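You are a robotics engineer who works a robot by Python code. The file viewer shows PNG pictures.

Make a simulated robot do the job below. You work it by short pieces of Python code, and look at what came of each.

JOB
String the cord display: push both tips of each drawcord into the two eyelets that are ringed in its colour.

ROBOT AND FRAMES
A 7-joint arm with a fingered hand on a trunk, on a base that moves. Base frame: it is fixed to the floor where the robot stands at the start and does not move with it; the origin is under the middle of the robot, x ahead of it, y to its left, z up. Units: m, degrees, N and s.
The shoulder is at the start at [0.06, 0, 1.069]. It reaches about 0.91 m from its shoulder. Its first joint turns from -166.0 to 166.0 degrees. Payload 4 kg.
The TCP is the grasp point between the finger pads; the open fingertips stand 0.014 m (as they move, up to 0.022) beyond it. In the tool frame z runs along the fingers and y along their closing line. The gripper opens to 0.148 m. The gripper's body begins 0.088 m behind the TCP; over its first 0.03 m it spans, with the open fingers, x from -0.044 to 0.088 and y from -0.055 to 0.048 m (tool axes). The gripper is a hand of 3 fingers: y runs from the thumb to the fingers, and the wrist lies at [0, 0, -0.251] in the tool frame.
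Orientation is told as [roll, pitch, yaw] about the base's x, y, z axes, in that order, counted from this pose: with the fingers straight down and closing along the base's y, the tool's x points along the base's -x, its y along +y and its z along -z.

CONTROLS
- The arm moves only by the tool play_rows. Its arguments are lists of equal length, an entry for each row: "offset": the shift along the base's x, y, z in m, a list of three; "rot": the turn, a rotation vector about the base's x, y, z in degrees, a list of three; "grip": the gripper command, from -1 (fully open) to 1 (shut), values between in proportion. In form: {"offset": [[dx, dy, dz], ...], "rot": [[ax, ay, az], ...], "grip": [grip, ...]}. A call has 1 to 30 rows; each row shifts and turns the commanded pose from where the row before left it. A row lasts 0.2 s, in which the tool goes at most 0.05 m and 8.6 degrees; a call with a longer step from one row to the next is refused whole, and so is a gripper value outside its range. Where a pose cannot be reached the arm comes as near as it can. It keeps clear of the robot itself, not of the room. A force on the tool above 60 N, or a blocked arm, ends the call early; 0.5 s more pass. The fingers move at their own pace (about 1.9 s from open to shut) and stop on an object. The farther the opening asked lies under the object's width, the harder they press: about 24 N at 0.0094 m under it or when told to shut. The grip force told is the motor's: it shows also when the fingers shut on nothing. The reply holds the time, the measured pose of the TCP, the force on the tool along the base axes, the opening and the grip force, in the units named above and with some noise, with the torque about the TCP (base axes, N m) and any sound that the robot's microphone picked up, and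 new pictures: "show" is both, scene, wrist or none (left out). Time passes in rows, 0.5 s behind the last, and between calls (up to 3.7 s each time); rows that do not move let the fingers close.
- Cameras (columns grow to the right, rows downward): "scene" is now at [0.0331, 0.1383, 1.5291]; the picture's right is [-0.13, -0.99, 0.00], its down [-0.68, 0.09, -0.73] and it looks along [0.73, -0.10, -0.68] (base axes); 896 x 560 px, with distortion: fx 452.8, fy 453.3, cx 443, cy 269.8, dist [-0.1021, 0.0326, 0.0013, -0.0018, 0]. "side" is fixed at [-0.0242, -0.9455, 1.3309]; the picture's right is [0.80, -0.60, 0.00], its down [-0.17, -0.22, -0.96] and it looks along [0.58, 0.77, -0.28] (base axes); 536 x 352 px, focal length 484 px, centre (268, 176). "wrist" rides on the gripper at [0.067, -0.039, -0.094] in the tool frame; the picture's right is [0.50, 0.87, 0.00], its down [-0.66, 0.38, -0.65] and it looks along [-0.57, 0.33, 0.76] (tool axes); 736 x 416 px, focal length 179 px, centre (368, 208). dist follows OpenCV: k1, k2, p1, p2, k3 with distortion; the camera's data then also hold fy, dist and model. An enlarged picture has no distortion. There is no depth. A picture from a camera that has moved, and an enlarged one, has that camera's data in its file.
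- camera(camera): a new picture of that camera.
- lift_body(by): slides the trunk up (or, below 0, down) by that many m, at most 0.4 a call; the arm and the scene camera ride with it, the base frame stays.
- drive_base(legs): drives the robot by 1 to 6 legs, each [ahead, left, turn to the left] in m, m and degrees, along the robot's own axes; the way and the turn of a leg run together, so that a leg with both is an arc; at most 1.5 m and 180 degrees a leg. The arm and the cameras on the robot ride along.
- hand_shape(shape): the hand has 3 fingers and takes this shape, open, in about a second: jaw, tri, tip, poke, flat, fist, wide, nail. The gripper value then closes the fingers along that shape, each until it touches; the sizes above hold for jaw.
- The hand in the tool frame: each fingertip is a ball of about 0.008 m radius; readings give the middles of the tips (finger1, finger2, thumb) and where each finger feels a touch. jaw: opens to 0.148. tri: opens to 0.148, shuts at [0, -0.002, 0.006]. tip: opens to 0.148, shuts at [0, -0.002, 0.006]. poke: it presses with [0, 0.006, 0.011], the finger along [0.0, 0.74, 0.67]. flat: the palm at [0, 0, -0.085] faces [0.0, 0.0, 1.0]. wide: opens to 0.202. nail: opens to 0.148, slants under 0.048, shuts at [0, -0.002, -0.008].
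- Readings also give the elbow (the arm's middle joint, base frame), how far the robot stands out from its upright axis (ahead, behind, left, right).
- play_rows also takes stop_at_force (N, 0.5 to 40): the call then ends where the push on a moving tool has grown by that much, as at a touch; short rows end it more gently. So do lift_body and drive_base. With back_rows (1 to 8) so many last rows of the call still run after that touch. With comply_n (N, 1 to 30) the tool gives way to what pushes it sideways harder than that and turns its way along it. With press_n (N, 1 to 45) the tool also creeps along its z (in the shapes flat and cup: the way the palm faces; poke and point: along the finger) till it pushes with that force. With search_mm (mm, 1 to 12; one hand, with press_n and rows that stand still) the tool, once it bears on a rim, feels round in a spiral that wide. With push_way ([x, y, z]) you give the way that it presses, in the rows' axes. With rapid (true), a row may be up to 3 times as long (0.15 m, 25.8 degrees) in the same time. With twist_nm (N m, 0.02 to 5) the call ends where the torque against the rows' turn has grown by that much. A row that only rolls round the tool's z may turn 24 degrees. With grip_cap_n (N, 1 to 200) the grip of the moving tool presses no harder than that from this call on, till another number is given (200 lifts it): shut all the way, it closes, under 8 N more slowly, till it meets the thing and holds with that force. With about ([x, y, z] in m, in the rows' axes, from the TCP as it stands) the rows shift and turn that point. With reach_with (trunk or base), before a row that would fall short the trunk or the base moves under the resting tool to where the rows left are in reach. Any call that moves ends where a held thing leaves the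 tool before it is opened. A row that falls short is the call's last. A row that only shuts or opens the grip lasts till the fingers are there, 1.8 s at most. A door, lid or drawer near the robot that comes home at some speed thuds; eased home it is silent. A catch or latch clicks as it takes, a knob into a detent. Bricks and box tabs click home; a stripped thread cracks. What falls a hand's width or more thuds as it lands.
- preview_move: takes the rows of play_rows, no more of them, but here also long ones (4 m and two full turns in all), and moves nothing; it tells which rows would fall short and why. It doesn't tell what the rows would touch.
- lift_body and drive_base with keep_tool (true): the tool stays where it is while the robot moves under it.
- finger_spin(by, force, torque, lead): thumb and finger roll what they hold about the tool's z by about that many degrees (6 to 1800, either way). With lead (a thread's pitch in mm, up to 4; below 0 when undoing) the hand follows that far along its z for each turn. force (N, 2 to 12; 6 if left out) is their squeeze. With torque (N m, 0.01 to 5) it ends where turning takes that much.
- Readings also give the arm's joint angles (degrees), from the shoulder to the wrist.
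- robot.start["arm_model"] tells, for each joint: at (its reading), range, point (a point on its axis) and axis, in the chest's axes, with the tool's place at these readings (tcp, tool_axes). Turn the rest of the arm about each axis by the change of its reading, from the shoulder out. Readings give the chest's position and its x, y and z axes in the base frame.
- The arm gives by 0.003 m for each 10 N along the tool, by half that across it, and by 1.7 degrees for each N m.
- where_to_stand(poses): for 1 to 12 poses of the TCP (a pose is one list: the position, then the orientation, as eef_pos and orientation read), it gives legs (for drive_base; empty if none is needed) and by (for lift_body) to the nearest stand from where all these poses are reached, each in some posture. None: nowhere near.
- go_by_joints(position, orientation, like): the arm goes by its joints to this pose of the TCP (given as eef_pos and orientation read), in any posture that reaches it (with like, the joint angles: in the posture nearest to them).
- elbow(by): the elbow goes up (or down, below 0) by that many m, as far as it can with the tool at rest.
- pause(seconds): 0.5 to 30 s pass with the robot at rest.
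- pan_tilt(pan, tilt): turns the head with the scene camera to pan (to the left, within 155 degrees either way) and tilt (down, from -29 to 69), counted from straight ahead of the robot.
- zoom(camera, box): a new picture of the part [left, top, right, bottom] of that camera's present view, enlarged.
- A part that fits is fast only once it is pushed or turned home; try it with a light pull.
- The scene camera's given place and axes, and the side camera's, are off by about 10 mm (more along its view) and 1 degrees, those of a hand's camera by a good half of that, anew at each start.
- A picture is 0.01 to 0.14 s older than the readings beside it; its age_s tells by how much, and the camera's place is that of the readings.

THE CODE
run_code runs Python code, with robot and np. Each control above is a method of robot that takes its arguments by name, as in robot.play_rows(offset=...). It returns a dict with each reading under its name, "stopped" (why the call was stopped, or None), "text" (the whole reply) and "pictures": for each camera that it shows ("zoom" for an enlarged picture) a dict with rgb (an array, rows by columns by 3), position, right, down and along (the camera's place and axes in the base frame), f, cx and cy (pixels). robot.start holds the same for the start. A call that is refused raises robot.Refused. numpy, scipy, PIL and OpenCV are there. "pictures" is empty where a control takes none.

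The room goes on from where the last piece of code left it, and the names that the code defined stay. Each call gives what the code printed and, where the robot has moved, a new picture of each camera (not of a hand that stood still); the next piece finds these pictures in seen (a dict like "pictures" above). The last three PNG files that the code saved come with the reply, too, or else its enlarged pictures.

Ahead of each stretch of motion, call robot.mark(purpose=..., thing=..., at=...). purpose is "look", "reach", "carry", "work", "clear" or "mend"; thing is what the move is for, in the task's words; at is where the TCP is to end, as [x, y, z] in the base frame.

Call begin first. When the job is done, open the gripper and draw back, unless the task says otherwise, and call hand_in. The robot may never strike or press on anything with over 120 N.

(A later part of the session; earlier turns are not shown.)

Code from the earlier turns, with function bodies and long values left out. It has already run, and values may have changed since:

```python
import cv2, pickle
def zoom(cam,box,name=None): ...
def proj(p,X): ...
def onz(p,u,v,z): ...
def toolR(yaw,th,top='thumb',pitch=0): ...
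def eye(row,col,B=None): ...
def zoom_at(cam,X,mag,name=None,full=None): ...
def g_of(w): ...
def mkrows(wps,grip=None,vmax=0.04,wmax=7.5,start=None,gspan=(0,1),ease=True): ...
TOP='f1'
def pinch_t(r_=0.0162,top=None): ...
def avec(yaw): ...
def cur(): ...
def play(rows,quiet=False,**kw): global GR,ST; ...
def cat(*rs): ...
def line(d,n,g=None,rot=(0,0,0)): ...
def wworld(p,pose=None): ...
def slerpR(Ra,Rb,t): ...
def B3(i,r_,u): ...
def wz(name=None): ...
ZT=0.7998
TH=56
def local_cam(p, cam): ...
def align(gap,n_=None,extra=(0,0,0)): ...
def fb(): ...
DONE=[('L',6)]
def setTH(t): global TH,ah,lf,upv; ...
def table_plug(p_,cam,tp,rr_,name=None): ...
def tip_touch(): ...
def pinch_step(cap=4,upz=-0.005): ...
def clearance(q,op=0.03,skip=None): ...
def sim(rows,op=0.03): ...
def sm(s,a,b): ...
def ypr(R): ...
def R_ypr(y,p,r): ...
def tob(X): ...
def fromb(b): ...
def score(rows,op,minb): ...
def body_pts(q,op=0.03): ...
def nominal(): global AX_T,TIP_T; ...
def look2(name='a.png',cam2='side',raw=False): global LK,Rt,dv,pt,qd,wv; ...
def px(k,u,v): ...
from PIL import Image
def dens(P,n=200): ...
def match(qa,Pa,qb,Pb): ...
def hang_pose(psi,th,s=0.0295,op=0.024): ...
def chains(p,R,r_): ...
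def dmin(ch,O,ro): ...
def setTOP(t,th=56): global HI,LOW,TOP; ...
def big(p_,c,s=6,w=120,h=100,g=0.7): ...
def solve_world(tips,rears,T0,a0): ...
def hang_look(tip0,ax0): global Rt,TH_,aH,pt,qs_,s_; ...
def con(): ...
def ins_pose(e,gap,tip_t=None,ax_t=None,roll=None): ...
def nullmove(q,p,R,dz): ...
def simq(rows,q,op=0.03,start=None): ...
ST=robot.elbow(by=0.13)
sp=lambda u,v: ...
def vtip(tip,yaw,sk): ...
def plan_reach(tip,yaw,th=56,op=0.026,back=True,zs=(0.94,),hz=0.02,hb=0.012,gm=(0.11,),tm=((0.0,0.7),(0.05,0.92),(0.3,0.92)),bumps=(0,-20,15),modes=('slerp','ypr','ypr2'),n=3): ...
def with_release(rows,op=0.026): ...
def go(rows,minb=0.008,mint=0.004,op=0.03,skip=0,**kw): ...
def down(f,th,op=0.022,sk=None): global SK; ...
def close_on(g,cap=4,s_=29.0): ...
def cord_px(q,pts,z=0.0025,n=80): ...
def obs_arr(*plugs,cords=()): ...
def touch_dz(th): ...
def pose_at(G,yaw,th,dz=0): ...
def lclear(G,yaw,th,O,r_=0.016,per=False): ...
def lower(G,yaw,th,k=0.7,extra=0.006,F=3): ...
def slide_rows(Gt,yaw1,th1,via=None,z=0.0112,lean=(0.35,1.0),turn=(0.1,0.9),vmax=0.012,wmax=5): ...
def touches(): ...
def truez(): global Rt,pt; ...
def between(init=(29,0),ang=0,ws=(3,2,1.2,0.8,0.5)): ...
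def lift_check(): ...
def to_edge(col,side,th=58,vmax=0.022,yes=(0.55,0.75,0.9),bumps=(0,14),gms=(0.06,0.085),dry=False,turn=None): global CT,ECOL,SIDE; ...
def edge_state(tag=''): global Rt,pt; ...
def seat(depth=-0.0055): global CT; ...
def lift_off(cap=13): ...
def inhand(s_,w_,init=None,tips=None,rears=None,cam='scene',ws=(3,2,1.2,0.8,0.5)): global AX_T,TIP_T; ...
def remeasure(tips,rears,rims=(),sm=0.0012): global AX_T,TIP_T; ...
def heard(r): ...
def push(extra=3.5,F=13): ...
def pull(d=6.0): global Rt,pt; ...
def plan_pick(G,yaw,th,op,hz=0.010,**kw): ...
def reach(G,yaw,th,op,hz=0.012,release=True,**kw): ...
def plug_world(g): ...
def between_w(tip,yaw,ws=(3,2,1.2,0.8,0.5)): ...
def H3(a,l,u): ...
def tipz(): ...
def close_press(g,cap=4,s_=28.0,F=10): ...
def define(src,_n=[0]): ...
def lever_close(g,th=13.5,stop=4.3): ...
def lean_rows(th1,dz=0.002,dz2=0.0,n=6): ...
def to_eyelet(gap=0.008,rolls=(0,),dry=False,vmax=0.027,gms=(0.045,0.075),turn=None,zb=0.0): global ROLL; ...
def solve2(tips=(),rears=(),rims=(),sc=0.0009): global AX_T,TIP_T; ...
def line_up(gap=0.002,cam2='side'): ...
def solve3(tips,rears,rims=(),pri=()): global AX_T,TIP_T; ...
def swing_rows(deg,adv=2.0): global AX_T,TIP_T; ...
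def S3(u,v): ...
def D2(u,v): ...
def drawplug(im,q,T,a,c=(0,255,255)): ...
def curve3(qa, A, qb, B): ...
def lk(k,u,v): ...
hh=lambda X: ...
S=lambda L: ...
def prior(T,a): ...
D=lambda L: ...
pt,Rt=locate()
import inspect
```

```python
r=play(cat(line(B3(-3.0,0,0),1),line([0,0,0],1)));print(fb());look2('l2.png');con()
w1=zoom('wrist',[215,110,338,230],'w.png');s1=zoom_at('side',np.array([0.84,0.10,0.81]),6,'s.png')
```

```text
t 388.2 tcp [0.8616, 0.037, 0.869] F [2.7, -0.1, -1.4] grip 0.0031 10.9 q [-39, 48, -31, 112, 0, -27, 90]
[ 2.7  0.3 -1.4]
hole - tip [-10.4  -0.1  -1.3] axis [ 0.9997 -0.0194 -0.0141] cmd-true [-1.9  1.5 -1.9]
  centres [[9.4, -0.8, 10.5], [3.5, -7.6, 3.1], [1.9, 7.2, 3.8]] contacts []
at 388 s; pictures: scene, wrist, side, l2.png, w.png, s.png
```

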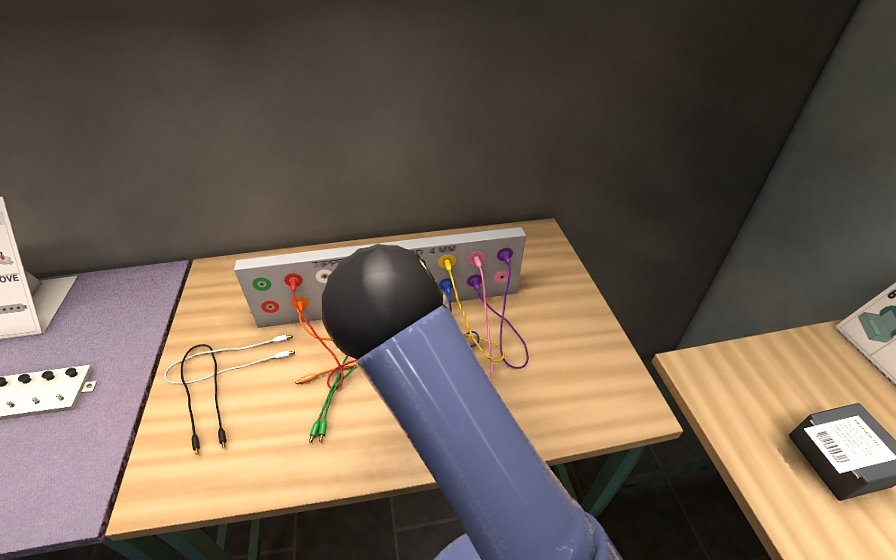

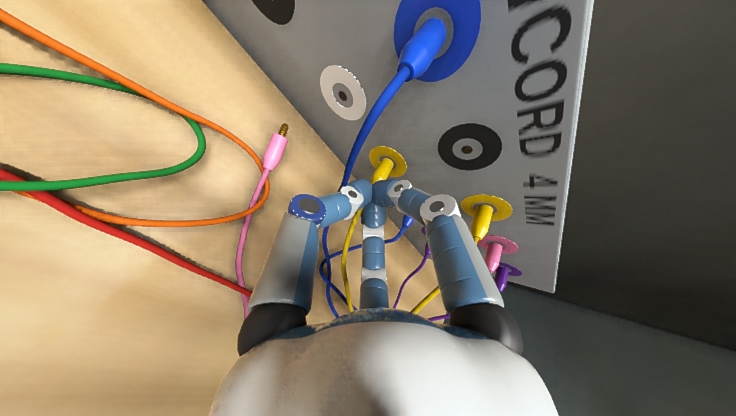

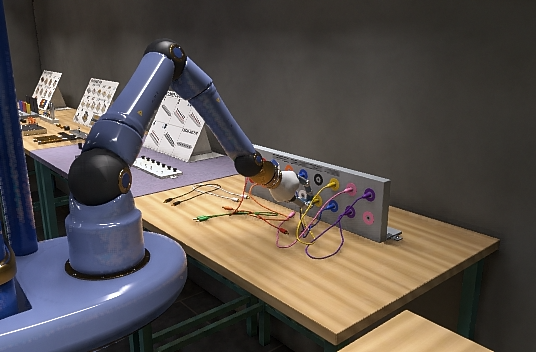

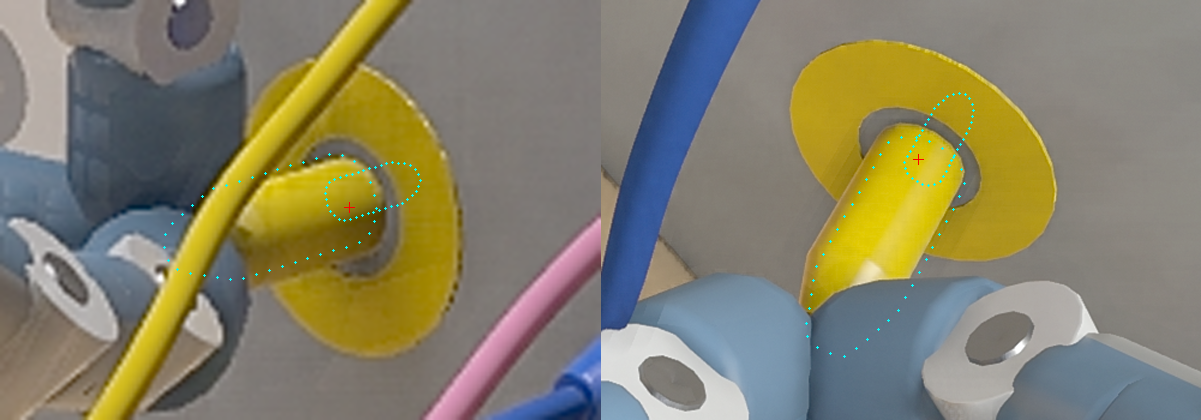

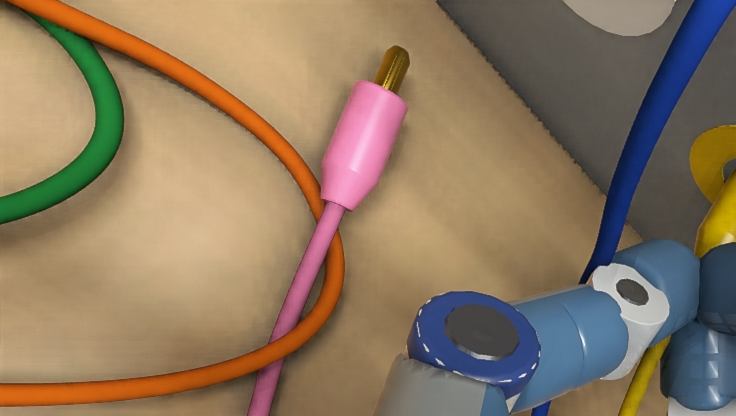

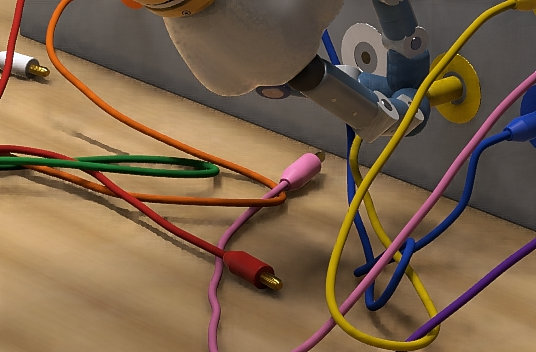

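```python
w2=zoom('wrist',[130,110,390,340],'w.png');s2=zoom_at('side',np.array([0.80,0.07,0.81]),6,'s.png')
qw=wworld(w2,(pt,Rt));qs=local_cam(s2,'side');print(w2['rgb'].shape,s2['rgb'].shape)
Image.fromarray(cv2.resize(s2['rgb'],None,fx=2,fy=2,interpolation=cv2.INTER_CUBIC)).save('s.png')
```

```text
(416, 736, 3) (352, 536, 3)
at 388 s; pictures: w.png, s.png
```

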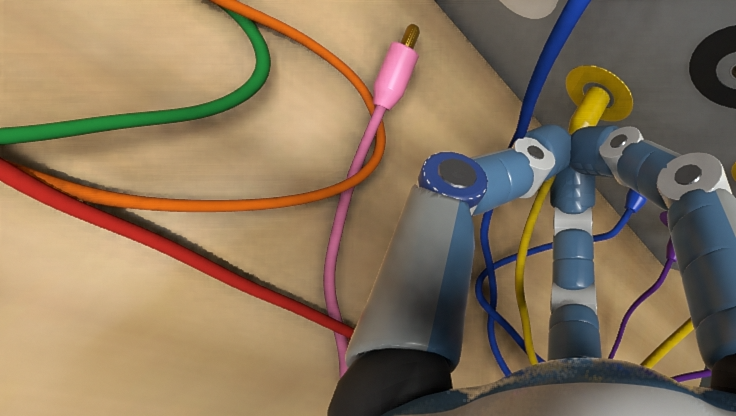

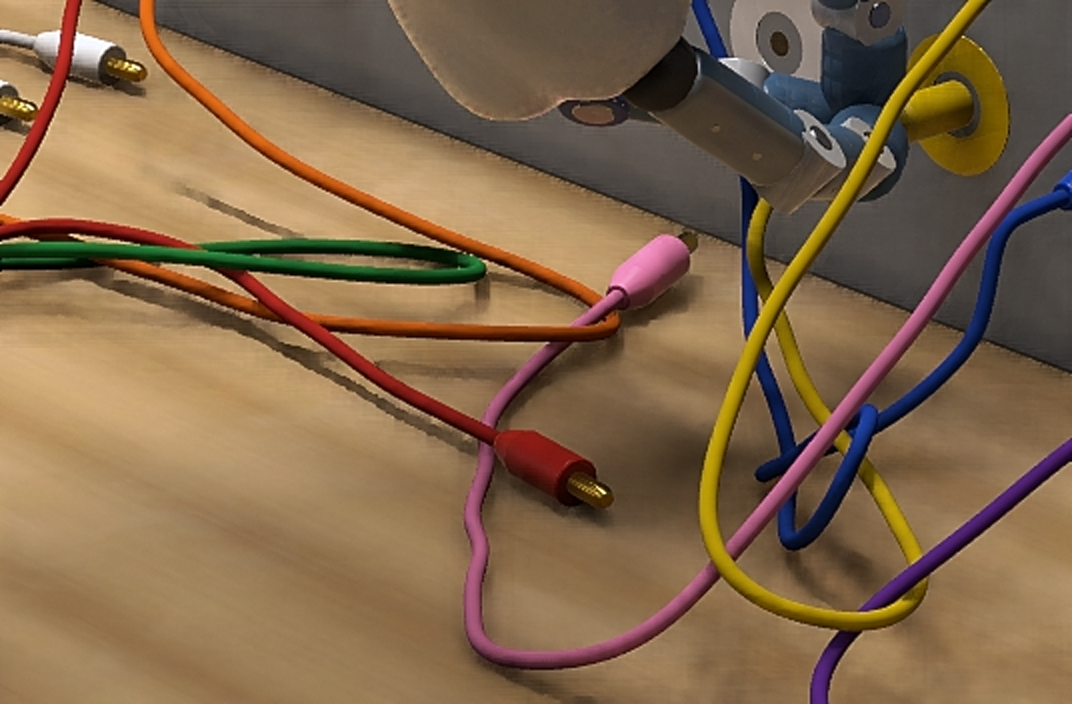

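```python
H=lambda L:[(u/2-0.25,v/2-0.25) for u,v in L]
print('pink');PK=curve3(qw,[(414,26),(381,106),(372,128),(360,158),(348,190),(338,228),(331,270),(333,310),(343,360)],qs,H([(700,238),(655,268),(618,297),(585,322),(550,350),(520,380),(497,408),(487,435),(484,470),(474,510),(478,550),(473,610)]))
print('orange');OR=curve3(qw,[(300,35),(345,68),(370,105),(380,140),(368,170),(330,192),(270,203),(200,205),(120,200)],qs,H([(400,213),(470,246),(540,275),(590,298),(612,315),(612,327),(590,333),(520,334),(420,329),(320,322),(250,308),(170,280),(110,260)]))
print('red');RD=curve3(qw,[(60,200),(130,232),(200,262),(270,294),(330,322),(348,332)],qs,H([(200,252),(245,280),(290,315),(340,350),(390,385),(440,410),(497,438),(520,450)]))
```

```text
pink
   (414, 26) [0.8817 0.1083 0.8077] h 7.9 e 0.0
   (381, 106) [0.8448 0.0935 0.806 ] h 6.2 e 0.1
   (372, 128) [0.8352 0.0895 0.8055] h 5.7 e 0.0
   (360, 158) [0.8225 0.0843 0.8047] h 4.9 e 0.0
   (348, 190) [0.8096 0.0785 0.8038] h 4.0 e 0.0
   (338, 228) [0.7954 0.0707 0.8031] h 3.3 e 0.0
   (331, 270) [0.7807 0.0611 0.8026] h 2.8 e 0.0
   (333, 310) [0.7679 0.049  0.8015] h 1.7 e 0.0
   (343, 360) [0.7529 0.0314 0.8021] h 2.3 e 0.0
orange
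   (300, 35) [0.845  0.1292 0.8024] h 2.6 e 0.1
   (345, 68) [0.8477 0.1123 0.8009] h 1.1 e 0.1
   (370, 105) [0.8429 0.0962 0.8025] h 2.7 e 0.0
   (380, 140) [0.834  0.0836 0.8035] h 3.7 e 0.0
   (368, 170) [0.819  0.0813 0.8182] h 18.4 e 0.1
   (330, 192) [0.805  0.0836 0.8088] h 9.0 e 0.0
   (270, 203) [0.7927 0.0972 0.8335] h 33.7 e 0.0
   (200, 205) [0.7803 0.1079 0.8091] h 9.3 e 0.2
   (120, 200) [0.772  0.1212 0.8081] h 8.3 e 0.1
red
   (60, 200) [0.7667 0.1286 0.8102] h 10.4 e 0.0
   (130, 232) [0.766  0.1136 0.8086] h 8.8 e 0.0
   (200, 262) [0.7657 0.0956 0.8064] h 6.6 e 0.1
   (270, 294) [0.765  0.0726 0.8052] h 5.4 e 0.0
   (330, 322) [0.7645 0.0481 0.8055] h 5.7 e 0.0
   (348, 332) [0.7638 0.0394 0.8059] h 6.1 e 0.0
at 388 s; pictures: none, as the robot has not moved
```

```python
c3=zoom('scene',[420,240,560,400],'c.png');s3=zoom('side',[255,170,375,262]);Image.fromarray(cv2.resize(s3['rgb'],None,fx=2,fy=2,interpolation=cv2.INTER_CUBIC)).save('s.png')
print(c3['rgb'].shape,s3['rgb'].shape)
for u,v in [(484,470),(474,510),(478,550),(473,610),(478,645),(520,660),(600,650)]:print((u,v),onz(qs,u/2-.25,v/2-.25,ZT+0.002).round(4))
print('red tip',onz(qs,612/2,497/2,ZT+0.0056),onz(qs,497/2,440/2,ZT+0.0056))
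```

```text
(563, 896, 3) (352, 536, 3)
(484, 470) [0.7555 0.0343 0.8018]
(474, 510) [0.739  0.0171 0.8018]
(478, 550) [ 0.7255 -0.0015  0.8018]
(473, 610) [ 0.7042 -0.0267  0.8018]
(478, 645) [ 0.6937 -0.0419  0.8018]
(520, 660) [ 0.6961 -0.0535  0.8018]
(600, 650) [ 0.7132 -0.06    0.8018]
red tip [ 0.7636 -0.0031  0.8054] [0.7638 0.0396 0.8054]
at 388 s; pictures: c.png, s.png
```

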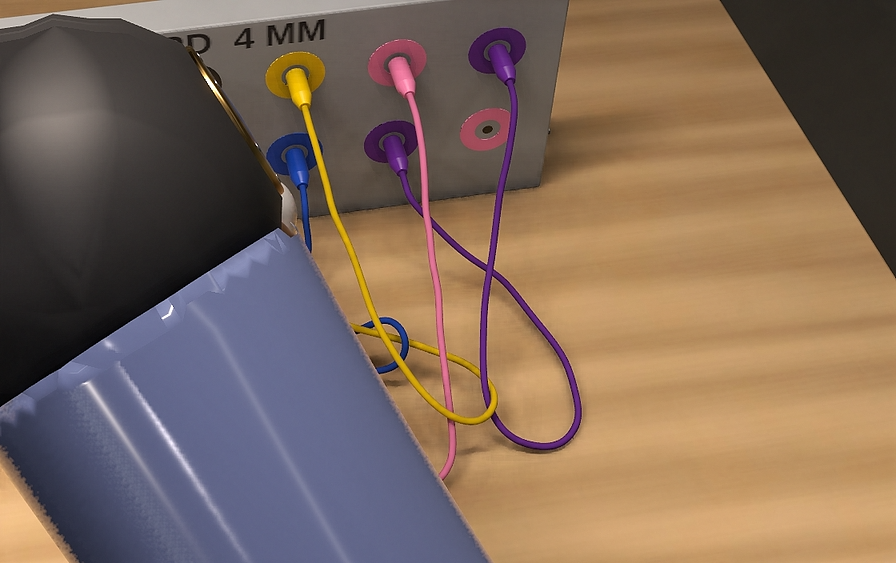

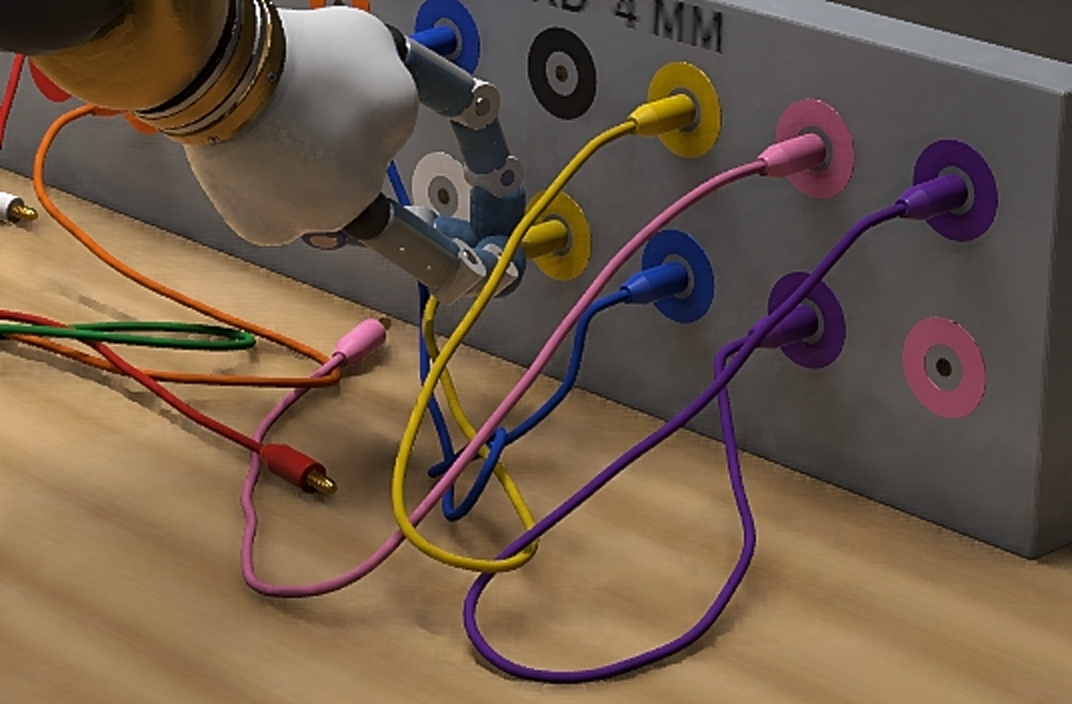

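```python
qc=local_cam(c3,'scene');qs3=local_cam(s3,'side')
print('pink');PK2=curve3(qc,[(412,100),(424,170),(430,240),(439,300),(443,360),(449,410),(453,440),(451,462),(444,478)],qs3,H([(762,165),(720,180),(670,212),(625,255),(580,310),(540,365),(500,415),(450,475),(410,525),(375,562),(340,582),(300,592),(265,590),(248,570),(250,530)]))
print('purple U8');PU=curve3(qc,[(512,90),(512,140),(501,200),(492,260),(485,320),(485,380),(495,420),(520,442),(550,446)],qs3,H([(900,210),(865,225),(820,270),(770,325),(720,380),(670,428),(610,472),(550,522),(500,560),(475,590),(470,620),(490,655),(540,676),(600,675)]))
print('yellow U6');YE=curve3(qc,[(307,112),(322,170),(340,225),(360,280),(380,335),(410,378),(445,412),(475,421),(493,400)],qs3,H([(632,126),(595,145),(555,190),(515,240),(485,295),(445,355),(415,420),(399,480),(405,525),(440,555),(490,567),(525,560),(533,540)]))
print(eye('L',8),eye('U',7))
```

```text
pink
   (412, 100) [ 0.8811 -0.0879  0.9244] h 124.6 e 0.1
   (424, 170) [ 0.8348 -0.0868  0.9122] h 112.4 e 0.2
   (430, 240) [ 0.8025 -0.0854  0.889 ] h 89.2 e 0.2
   (439, 300) [ 0.7761 -0.0867  0.8681] h 68.3 e 0.2
   (443, 360) [ 0.7508 -0.0854  0.8474] h 47.6 e 0.1
   (449, 410) [ 0.7291 -0.0856  0.8309] h 31.1 e 0.1
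   (453, 440) [ 0.7154 -0.0856  0.8221] h 22.3 e 0.1
   (451, 462) [ 0.7052 -0.0828  0.8163] h 16.5 e 0.1
   (444, 478) [ 0.6981 -0.0778  0.8125] h 12.7 e 0.0
purple U8
   (512, 90) [ 0.8842 -0.1482  0.9228] h 123.0 e 0.1
   (512, 140) [ 0.8575 -0.1434  0.9081] h 108.3 e 0.1
   (501, 200) [ 0.8347 -0.1341  0.8825] h 82.7 e 0.0
   (492, 260) [ 0.8101 -0.1254  0.8587] h 58.9 e 0.2
   (485, 320) [ 0.7815 -0.1165  0.8401] h 40.3 e 0.3
   (485, 380) [ 0.7519 -0.1114  0.8237] h 23.9 e 0.2
   (495, 420) [ 0.7313 -0.1135  0.814 ] h 14.2 e 0.0
   (520, 442) [ 0.7244 -0.1275  0.8005] h 0.7 e 0.0
   (550, 446) [ 0.7085 -0.1389  0.8168] h 17.0 e 0.0
yellow U6
   (307, 112) [ 0.8789 -0.0259  0.9237] h 123.9 e 0.0
   (322, 170) [ 0.8436 -0.0299  0.911 ] h 111.2 e 0.2
   (340, 225) [ 0.8147 -0.0362  0.8949] h 95.1 e 0.1
   (360, 280) [ 0.7889 -0.044   0.8766] h 76.8 e 0.0
   (380, 335) [ 0.7638 -0.0518  0.858 ] h 58.2 e 0.1
   (410, 378) [ 0.7792 -0.075   0.7969] h -2.9 e 0.1
   (445, 412) [ 0.7264 -0.0826  0.833 ] h 33.2 e 0.0
   (475, 421) [ 0.7198 -0.0981  0.8311] h 31.3 e 0.0
   (493, 400) [ 0.7401 -0.1137  0.8208] h 21.0 e 0.0
[ 0.9184 -0.147   0.8592] [ 0.9146 -0.0852  0.9241]
at 388 s; pictures: none, as the robot has not moved
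```

```python
print(ypr(cur()[1]),TH,TOP)
COL='pink'
W=[wp(0.785,0.036,0.887,10,48),wp(0.712,0.008,0.872,42,43),wp(0.688,-0.040,0.834,76,42)]
rows=leave(W,op=0.014,dry=True)
```

```text
[-1.4822 12.4487 -1.0391] 42 f1
  rows 13 board 0.020 table 0.023 ik True q6 27 margin 14 step 14 [   1.   42.  -21.  114. -108.  -61.   89.]
at 388 s; pictures: none, as the robot has not moved
```

```python
leave(W,op=0.014,thing='pink drawcord, to draw its tip out of the orange cord');E=('L',8)
w2=wz('w.png');s2=zoom_at('side',np.array([0.70,-0.03,0.82]),6);Image.fromarray(cv2.resize(s2['rgb'],None,fx=2,fy=2,interpolation=cv2.INTER_CUBIC)).save('s.png')
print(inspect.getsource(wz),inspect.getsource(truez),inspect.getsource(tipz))
```

```text
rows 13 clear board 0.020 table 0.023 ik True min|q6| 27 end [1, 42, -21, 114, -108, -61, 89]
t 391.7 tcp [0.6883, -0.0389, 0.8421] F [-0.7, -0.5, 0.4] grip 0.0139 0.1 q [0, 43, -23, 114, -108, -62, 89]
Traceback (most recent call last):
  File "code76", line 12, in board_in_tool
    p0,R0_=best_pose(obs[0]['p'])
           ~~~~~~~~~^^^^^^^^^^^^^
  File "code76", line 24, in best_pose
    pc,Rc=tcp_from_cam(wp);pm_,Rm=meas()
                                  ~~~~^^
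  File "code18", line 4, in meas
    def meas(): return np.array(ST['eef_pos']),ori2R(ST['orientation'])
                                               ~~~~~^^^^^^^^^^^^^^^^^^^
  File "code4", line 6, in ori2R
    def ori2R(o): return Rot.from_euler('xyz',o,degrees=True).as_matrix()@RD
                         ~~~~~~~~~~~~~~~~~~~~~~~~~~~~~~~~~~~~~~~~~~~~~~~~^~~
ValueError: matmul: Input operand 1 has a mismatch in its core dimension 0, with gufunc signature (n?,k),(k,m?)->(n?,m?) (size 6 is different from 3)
at 392 s; pictures: scene, wrist, side, 1790_zoom.png, 1791_zoom.png, 1792_zoom.png
```

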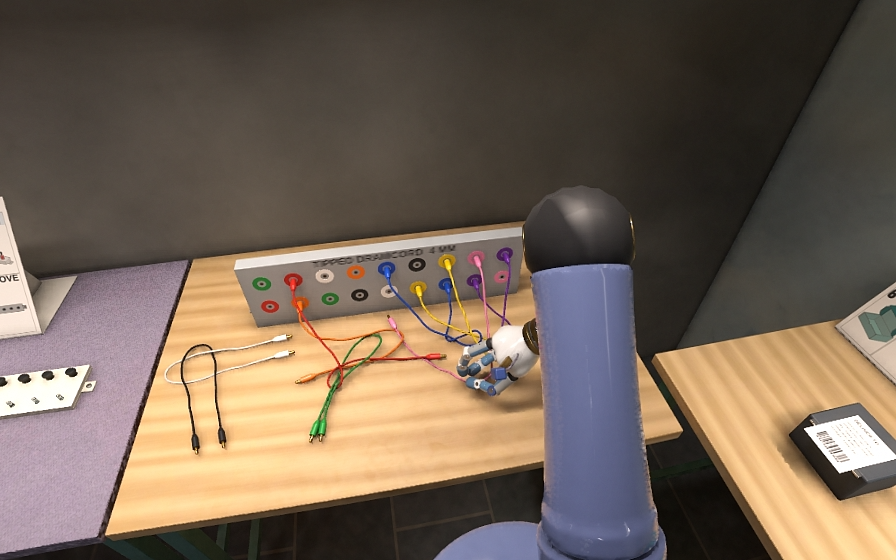

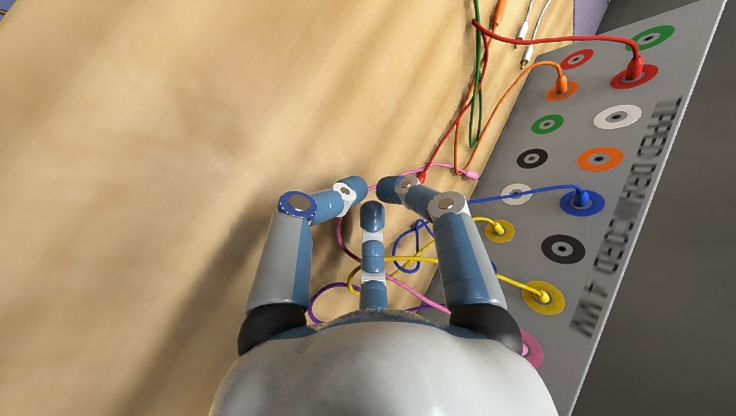

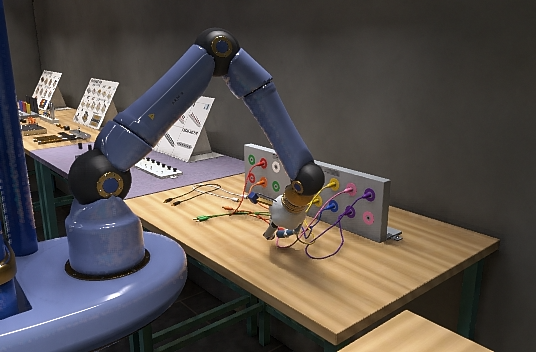

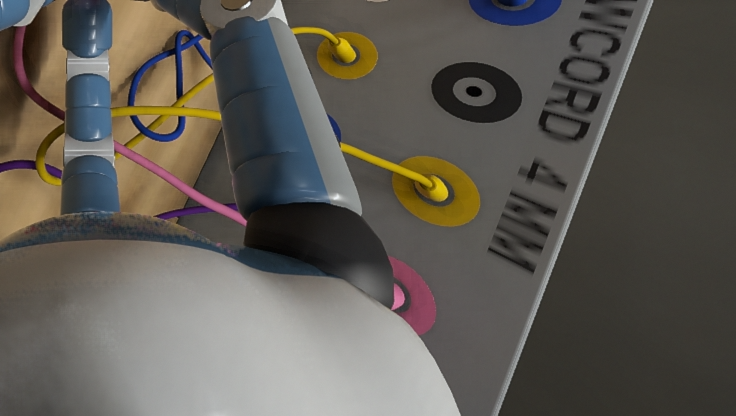

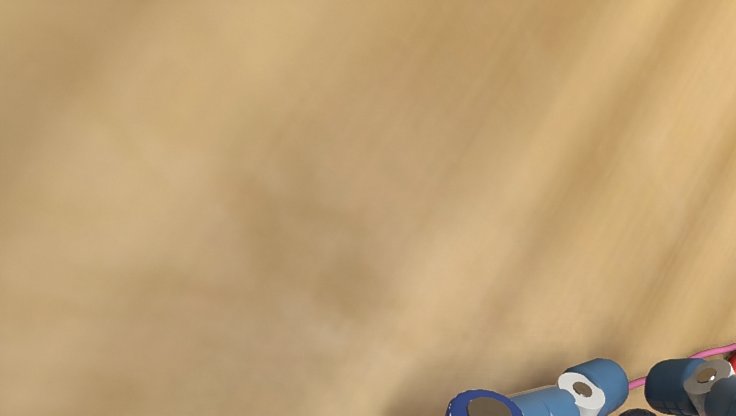

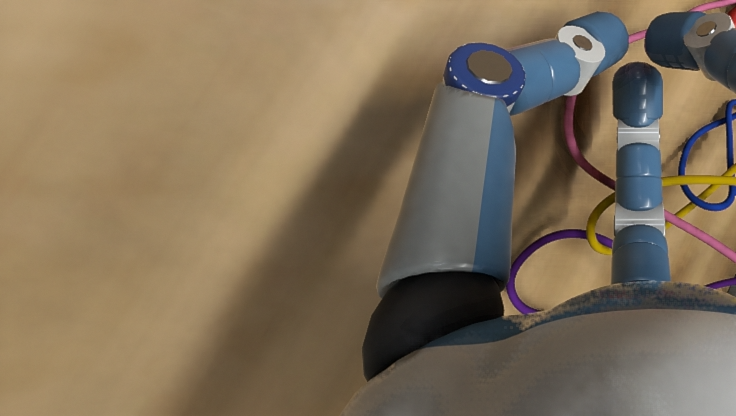

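```python
RED3=RD;RD=np.diag([-1.,1,-1])
import types,dis
used={}
def names(co):
    s={i.argval for i in dis.get_instructions(co) if i.opname=='LOAD_GLOBAL'}
    for c in co.co_consts:
        if isinstance(c,types.CodeType):s|=names(c)
    return s
for k,f_ in list(globals().items()):
    if isinstance(f_,types.FunctionType):
        for n_ in names(f_.__code__):
            if n_ in globals() and not callable(globals()[n_]) and not isinstance(globals()[n_],types.ModuleType):used.setdefault(n_,[]).append(k)
print(sorted(used));print({k:used.get(k) for k in['H','PK','OR','PU','YE','W','qw','qs','qc','a','b','c','r','rows','w1','w2','s1','s2']})
E=('L',8);truez()
w2=wz('w.png');s2=zoom_at('side',np.array([0.70,-0.03,0.82]),6);Image.fromarray(cv2.resize(s2['rgb'],None,fx=2,fy=2,interpolation=cv2.INTER_CUBIC)).save('s.png')
c2=zoom_at('scene',np.array([0.70,-0.02,0.81]),6,'c.png')
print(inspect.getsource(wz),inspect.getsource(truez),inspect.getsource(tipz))
```

```text
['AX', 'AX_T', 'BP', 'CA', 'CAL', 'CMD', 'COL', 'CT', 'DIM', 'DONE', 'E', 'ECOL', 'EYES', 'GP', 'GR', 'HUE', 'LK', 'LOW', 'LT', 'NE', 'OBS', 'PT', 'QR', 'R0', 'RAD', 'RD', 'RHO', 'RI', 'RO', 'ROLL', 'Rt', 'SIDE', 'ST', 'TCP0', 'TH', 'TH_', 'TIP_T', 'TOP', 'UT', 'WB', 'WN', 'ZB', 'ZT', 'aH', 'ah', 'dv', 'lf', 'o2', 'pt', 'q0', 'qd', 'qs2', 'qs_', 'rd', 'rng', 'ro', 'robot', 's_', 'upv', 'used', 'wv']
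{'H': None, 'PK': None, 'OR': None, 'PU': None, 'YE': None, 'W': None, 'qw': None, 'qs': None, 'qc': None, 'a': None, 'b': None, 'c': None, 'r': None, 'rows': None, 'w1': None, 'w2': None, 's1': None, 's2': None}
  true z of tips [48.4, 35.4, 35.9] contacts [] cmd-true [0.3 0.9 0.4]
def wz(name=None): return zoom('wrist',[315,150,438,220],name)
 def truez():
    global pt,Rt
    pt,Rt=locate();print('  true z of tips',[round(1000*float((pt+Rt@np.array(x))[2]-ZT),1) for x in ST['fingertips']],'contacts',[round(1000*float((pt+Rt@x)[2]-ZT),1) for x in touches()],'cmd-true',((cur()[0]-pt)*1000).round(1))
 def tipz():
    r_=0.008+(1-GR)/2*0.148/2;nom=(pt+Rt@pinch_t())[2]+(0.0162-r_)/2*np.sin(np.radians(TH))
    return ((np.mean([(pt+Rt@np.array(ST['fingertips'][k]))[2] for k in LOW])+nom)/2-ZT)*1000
at 392 s; pictures: w.png, s.png, c.png
```

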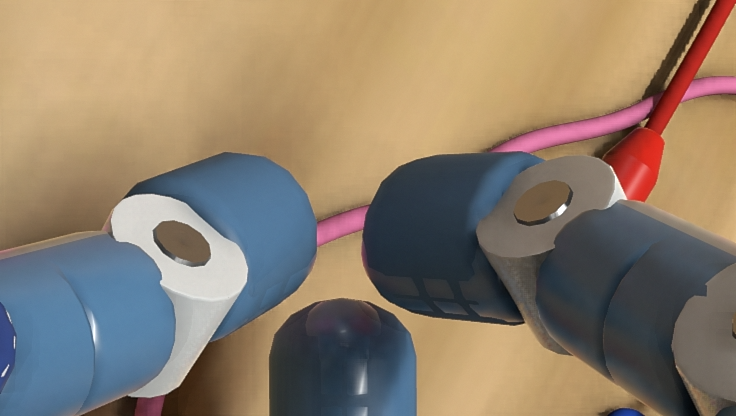

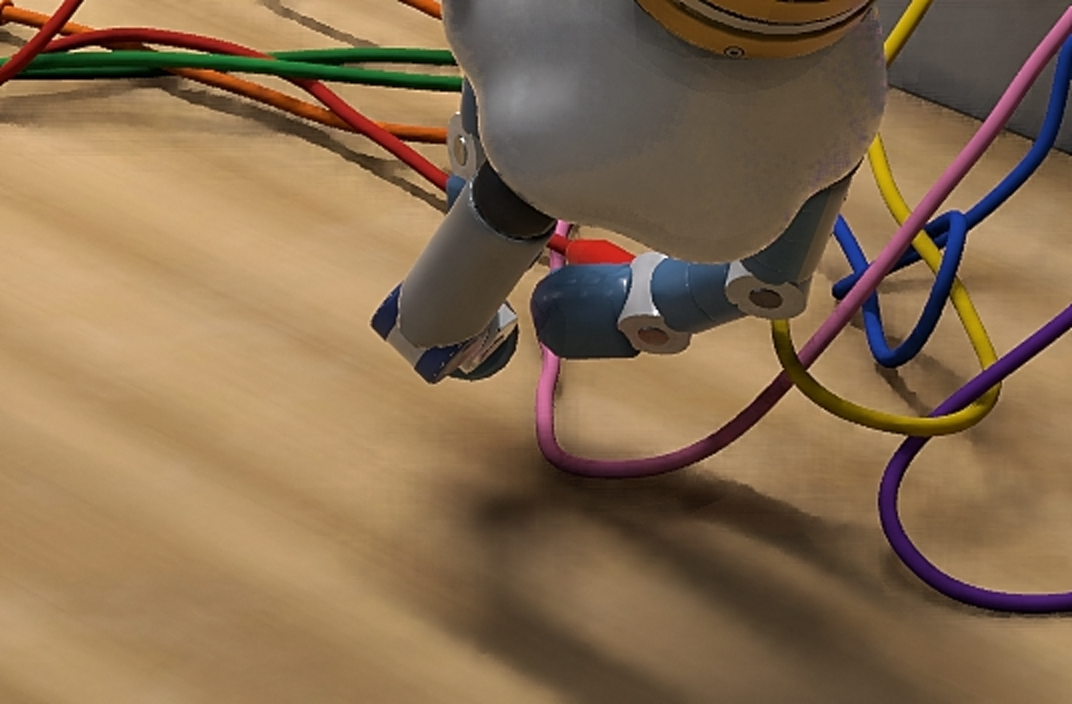

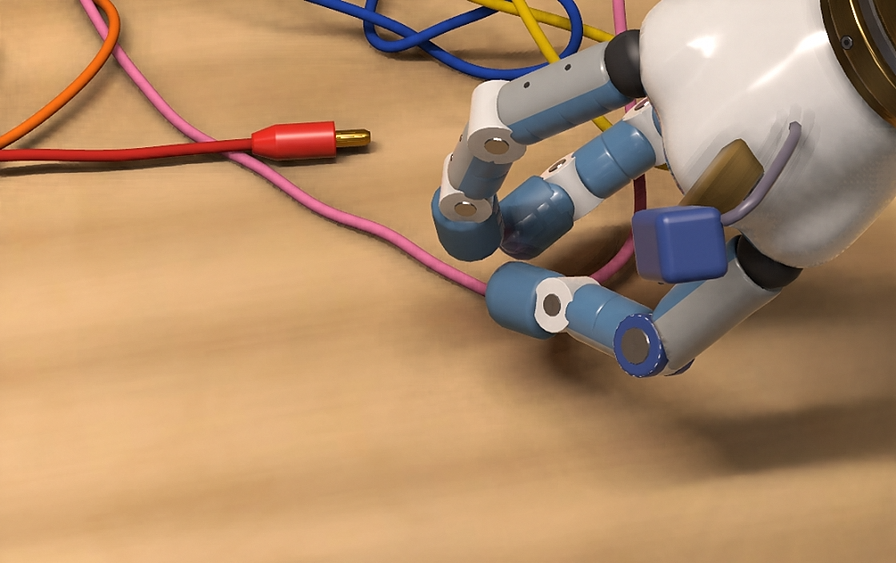

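```python
w3=zoom('wrist',[300,160,440,300],'w.png');qs=local_cam(s2,'side');qc=local_cam(c2,'scene')
SP=H([(556,330),(550,360),(545,400),(543,430),(550,455),(570,467),(605,470),(650,465),(700,450),(745,420),(785,385),(820,340)])
P1=curve3(qc,[(400,240),(440,267),(480,288),(598,278),(618,262),(634,235),(641,200)],qs,SP)
```

```text
(400, 240) [ 0.7201 -0.0079  0.8046] h 4.8 e 0.0
   (440, 267) [ 0.7096 -0.0196  0.8026] h 2.8 e 0.0
   (480, 288) [ 0.7    -0.0312  0.8027] h 2.9 e 0.0
   (598, 278) [ 0.6767 -0.0631  0.8366] h 36.8 e 0.0
   (618, 262) [ 0.6985 -0.0754  0.8115] h 11.7 e 0.0
   (634, 235) [ 0.7051 -0.0817  0.8157] h 15.9 e 0.0
   (641, 200) [ 0.7141 -0.0854  0.8217] h 21.9 e 0.1
at 392 s; pictures: w.png
```

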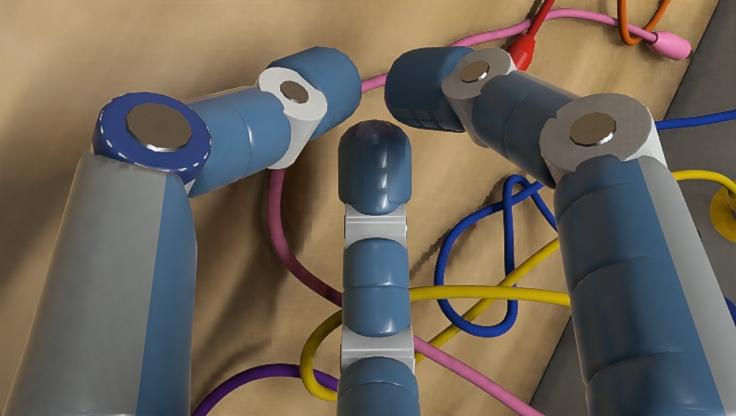

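```python
qw=wworld(w3,(pt,Rt))
P2=curve3(qw,[(277,175),(274,205),(277,235),(290,262),(310,281),(335,298)],qs,SP)
print(SP,[proj(qs,x)[0].round(0) for x in P2])
```

```text
(277, 175) [ 0.6768 -0.0625  0.834 ] h 34.2 e 0.0
   (274, 205) [ 0.6965 -0.0712  0.8093] h 9.5 e 0.0
   (277, 235) [ 0.7005 -0.0785  0.8132] h 13.4 e 0.1
   (290, 262) [ 0.7065 -0.0834  0.8176] h 17.8 e 0.1
   (310, 281) [ 0.7137 -0.0855  0.8216] h 21.8 e 0.0
   (335, 298) [ 0.7219 -0.0863  0.8262] h 26.4 e 0.0
[(277.75, 164.75), (274.75, 179.75), (272.25, 199.75), (271.25, 214.75), (274.75, 227.25), (284.75, 233.25), (302.25, 234.75), (324.75, 232.25), (349.75, 224.75), (372.25, 209.75), (392.25, 192.25), (409.75, 169.75)] [array([274., 184.]), array([323., 232.]), array([341., 227.]), array([359., 218.]), array([376., 207.]), array([392., 193.])]
at 392 s; pictures: none, as the robot has not moved
```

```python
qw2=wworld(w2,(pt,Rt))
SW=[(320,232),(362,217),(430,183),(497,152),(525,141),(560,133),(600,127),(645,110),(680,93),(720,84)]
P3=curve3(qc,[(270,176),(300,197),(330,213),(350,219),(370,226),(385,232),(400,241),(420,254),(440,267),(480,288)],qw2,SW)
print()
P4=curve3(qc,[(270,176),(300,197),(330,213),(350,219),(370,226),(385,232),(400,241),(420,254),(440,267),(480,288)],qs3,H([(257,445),(253,470),(247,490),(248,505),(252,520),(250,540),(247,560),(250,580)]))
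Image.fromarray(big(c2,(350,220),4,260,160,0.9)).save('c.png');print(pinch_t(),ST['fingertips'],LOW)
```

```text
(270, 176) [0.7544 0.0313 0.7993] h -0.5 e 0.0
   (300, 197) [0.7441 0.0223 0.8002] h 0.4 e 0.0
   (330, 213) [0.7343 0.0134 0.8034] h 3.6 e 0.0
   (350, 219) [0.7268 0.0077 0.8094] h 9.6 e 0.0
   (370, 226) [0.7203 0.002  0.8137] h 13.9 e 0.0
   (385, 232) [ 0.7165 -0.0024  0.815 ] h 15.2 e 0.0
   (400, 241) [ 0.7146 -0.0071  0.8119] h 12.1 e 0.0
   (420, 254) [ 0.7133 -0.0135  0.8055] h 5.7 e 0.0
   (440, 267) [ 0.7104 -0.0197  0.8013] h 1.5 e 0.0
   (480, 288) [ 0.6892 -0.0285  0.824 ] h 24.2 e 2.7

   (270, 176) [0.7522 0.0315 0.8023] h 2.5 e 0.0
   (300, 197) [0.743  0.0224 0.8017] h 1.9 e 0.0
   (330, 213) [0.7359 0.0132 0.801 ] h 1.2 e 0.0
   (350, 219) [0.7313 0.0071 0.8031] h 3.3 e 0.0
   (370, 226) [0.7272 0.001  0.8038] h 4.0 e 0.0
   (385, 232) [ 0.7244 -0.0036  0.8037] h 3.9 e 0.0
   (400, 241) [ 0.7207 -0.008   0.8031] h 3.3 e 0.0
   (420, 254) [ 0.7156 -0.0139  0.8022] h 2.4 e 0.0
   (440, 267) [ 0.7103 -0.0197  0.8014] h 1.6 e 0.0
   (480, 288) [ 0.701  -0.0314  0.8013] h 1.5 e 0.0
origin 220 140 4
[-0.007  -0.004   0.0058] [[0.0108, 0.0064, 0.0048], [-0.0109, 0.0058, 0.005], [0.0004, -0.0141, 0.0044]] (1, 2)
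at 392 s; pictures: c.png
```

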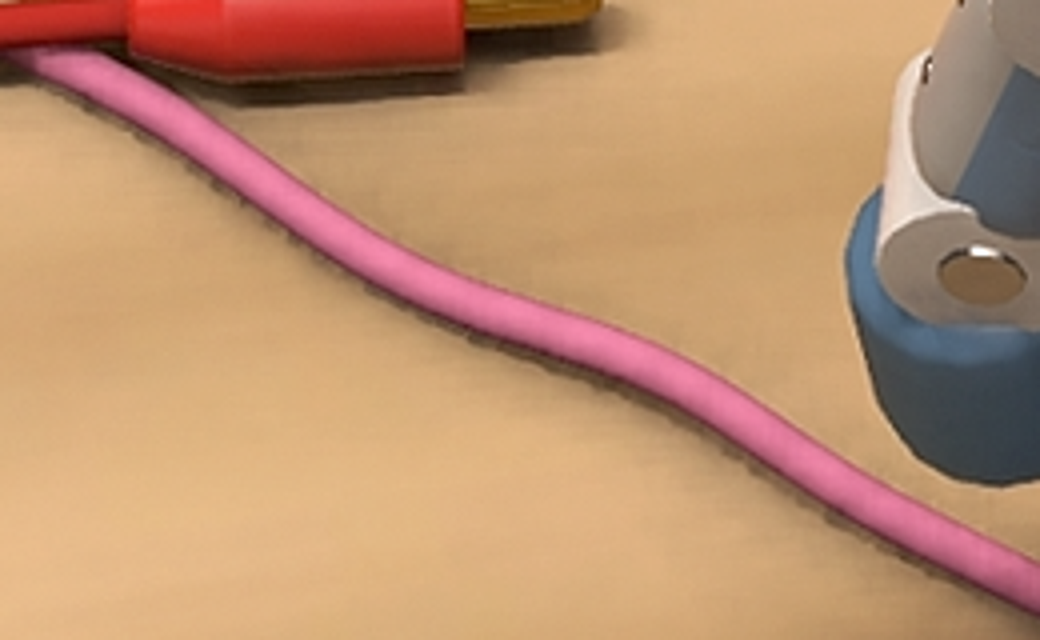

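```python
cc=np.array([0,-0.0005,0.0058]);Q_=np.array([0.7255,-0.002,ZT+0.016]);R2=toolR(84,0,TOP);p,R=cur();print(R2.round(2))
Rm=slerpR(R,R2,0.6);G0=p+R@cc
rows=mkrows([((G0+Q_)/2+[0,0,0.008]-Rm@cc,Rm),(Q_+avec(144)*0.0015-R2@cc,R2)],vmax=0.02,wmax=8);rows['grip']=[g_of(0.018)]*len(rows['grip'])
robot.mark(purpose='reach',thing='pink drawcord, to draw its tip out of the orange cord',at=(Q_-R2@cc).tolist())
go(rows,minb=0.01,mint=0.0,op=0.018,grip_cap_n=5);setTH(0);truez();wz('w.png');c2=zoom_at('scene',np.array([0.73,0.0,0.81]),6,'c.png')
print([(pt+Rt@np.array(x)).round(4) for x in ST['fingertips']])
```

```text
[[-0.41  0.91  0.  ]
 [ 0.91  0.41  0.  ]
 [ 0.    0.   -1.  ]]
  rows 7 clear board 0.103 table 0.006 ik True min|q6| 47 end [-36, 48, -40, 100, -139, -47, 134]
t 393.6 tcp [0.723, -0.0019, 0.8237] F [0.5, -0.1, -0.5] grip 0.0182 0.1 q [-37, 49, -41, 100, -139, -48, 134]
  only 2 eyelets
  true z of tips [16.9, 17.1, 16.9] contacts [] cmd-true [ 0.5 -0.2 -1.3]
[array([0.7255, 0.0155, 0.8167]), array([ 0.7377, -0.0096,  0.8169]), array([ 0.7093, -0.0083,  0.8167])]
at 394 s; pictures: scene, wrist, side, w.png, c.png
```

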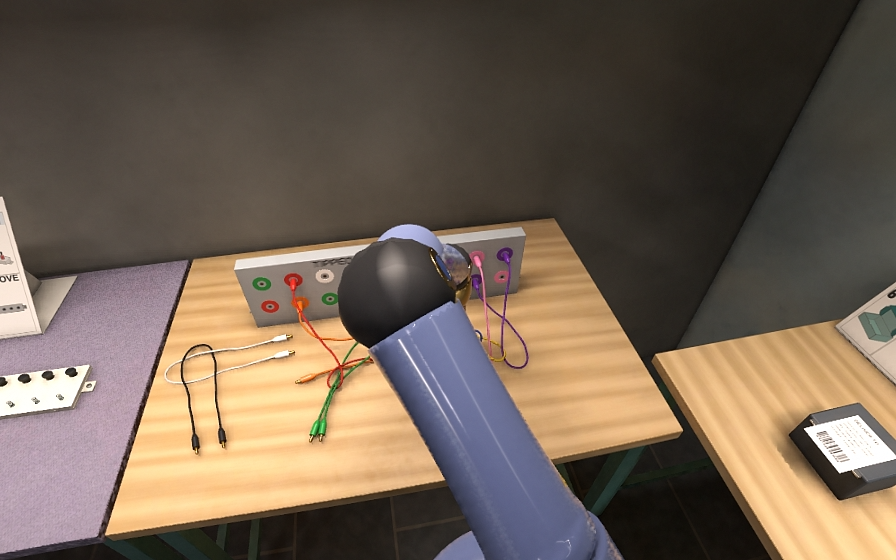

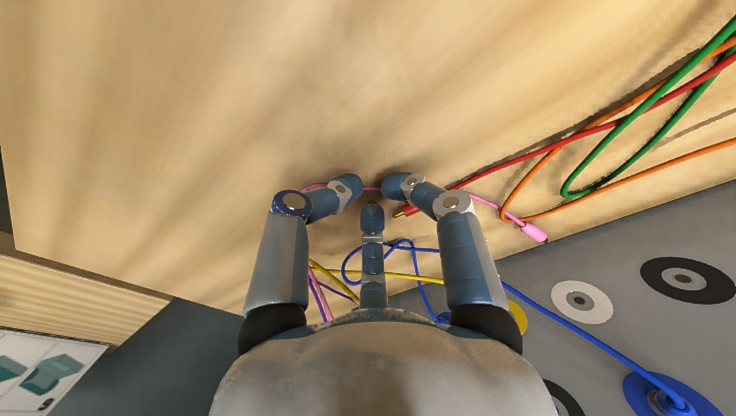

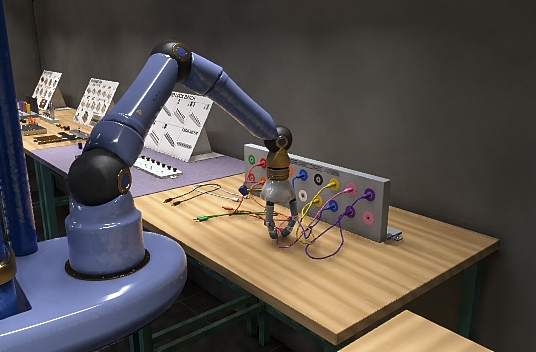

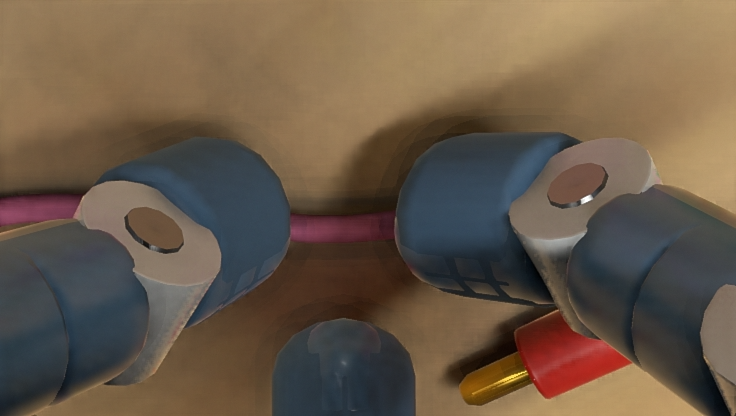

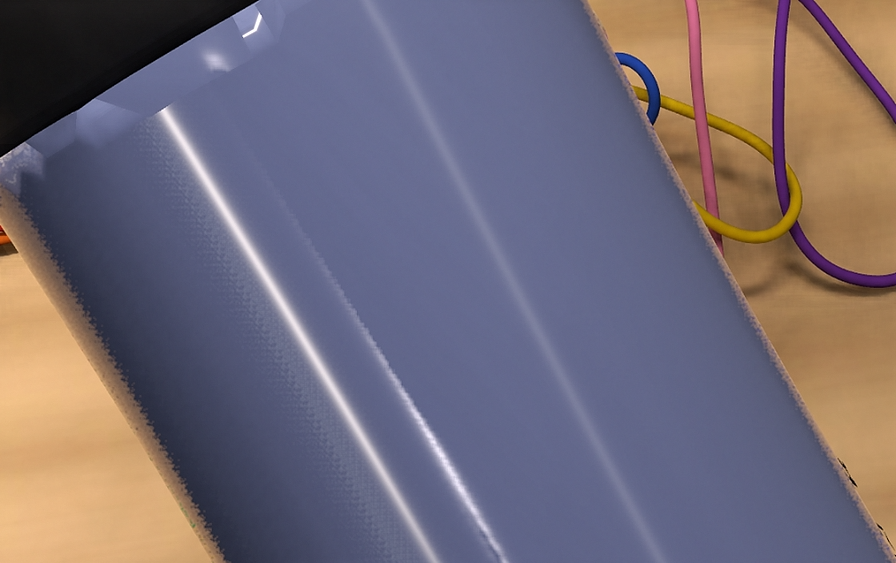

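```python
robot.mark(purpose='work',thing='pink drawcord, drawn out of the orange cord',at=(cur()[0]-[0,0,0.008]).tolist())
r=play(line([-0.0004,0.0003,-0.0080],2),stop_at_force=3)
r=play(cat(line([0,0,0],2),line([0,0,0],1,g_of(0.006)),line([0,0,0],1,1.0),line([0,0,0],1,1.0)),press_n=2,grip_cap_n=10);con();truez();wz('w.png');print(r['text'][:600])
```

```text
t 394.3 tcp [0.7255, -0.0001, 0.8142] F [0.0, 0.6, 1.7] grip 0.0182 0.0 q [-37, 50, -40, 99, -138, -47, 133]
t 397.5 tcp [0.7252, 0.0001, 0.8143] F [-0.4, 0.5, 1.4] grip 0.0052 10.0 q [-37, 50, -40, 99, -138, -47, 133]
cmd [0.7241 0.0003 0.8131]
  centres [[12.9, -0.0, 1.8], [4.2, -4.8, 2.3], [5.3, 4.7, 2.1]] contacts []
  only 1 eyelets
  true z of tips [10.3, 10.8, 10.7] contacts [] cmd-true [-0.5  0.  -1.1]
t: 397.5
eef_pos: [0.7252, 0.0001, 0.8143]
orientation: [-0.4, 0.0, -65.8]
wrist_force: [-0.4, 0.5, 1.4]
mean force: [-0.02, 0.38, 1.53]
torque: [0.0, -0.01, 0.04]
grip_width: 0.0052
grip_force: 10.0
shape: jaw
fingertips: [[0.0041, 0.0024, 0.004], [-0.0058, 0.0022, 0.0035], [-0.0001, -0.0055, 0.0037]]
joint angles: [-36.7, 49.9, -40.1, 99.4, -137.9, -47.1, 132.9]
elbow: [0.4809, 0.076, 1.2686]
joints allow a turn about the tool's z of: [50.0, -320.0]
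trunk travel left (down, up): [-0.506, 0.084]
robot x, y, heading: [0.1915, -0.0671, 0.8]
stands out: [0.593, 0.345, 0.326, 0.318]
chest positio
at 398 s; pictures: scene, wrist, side, w.png
```

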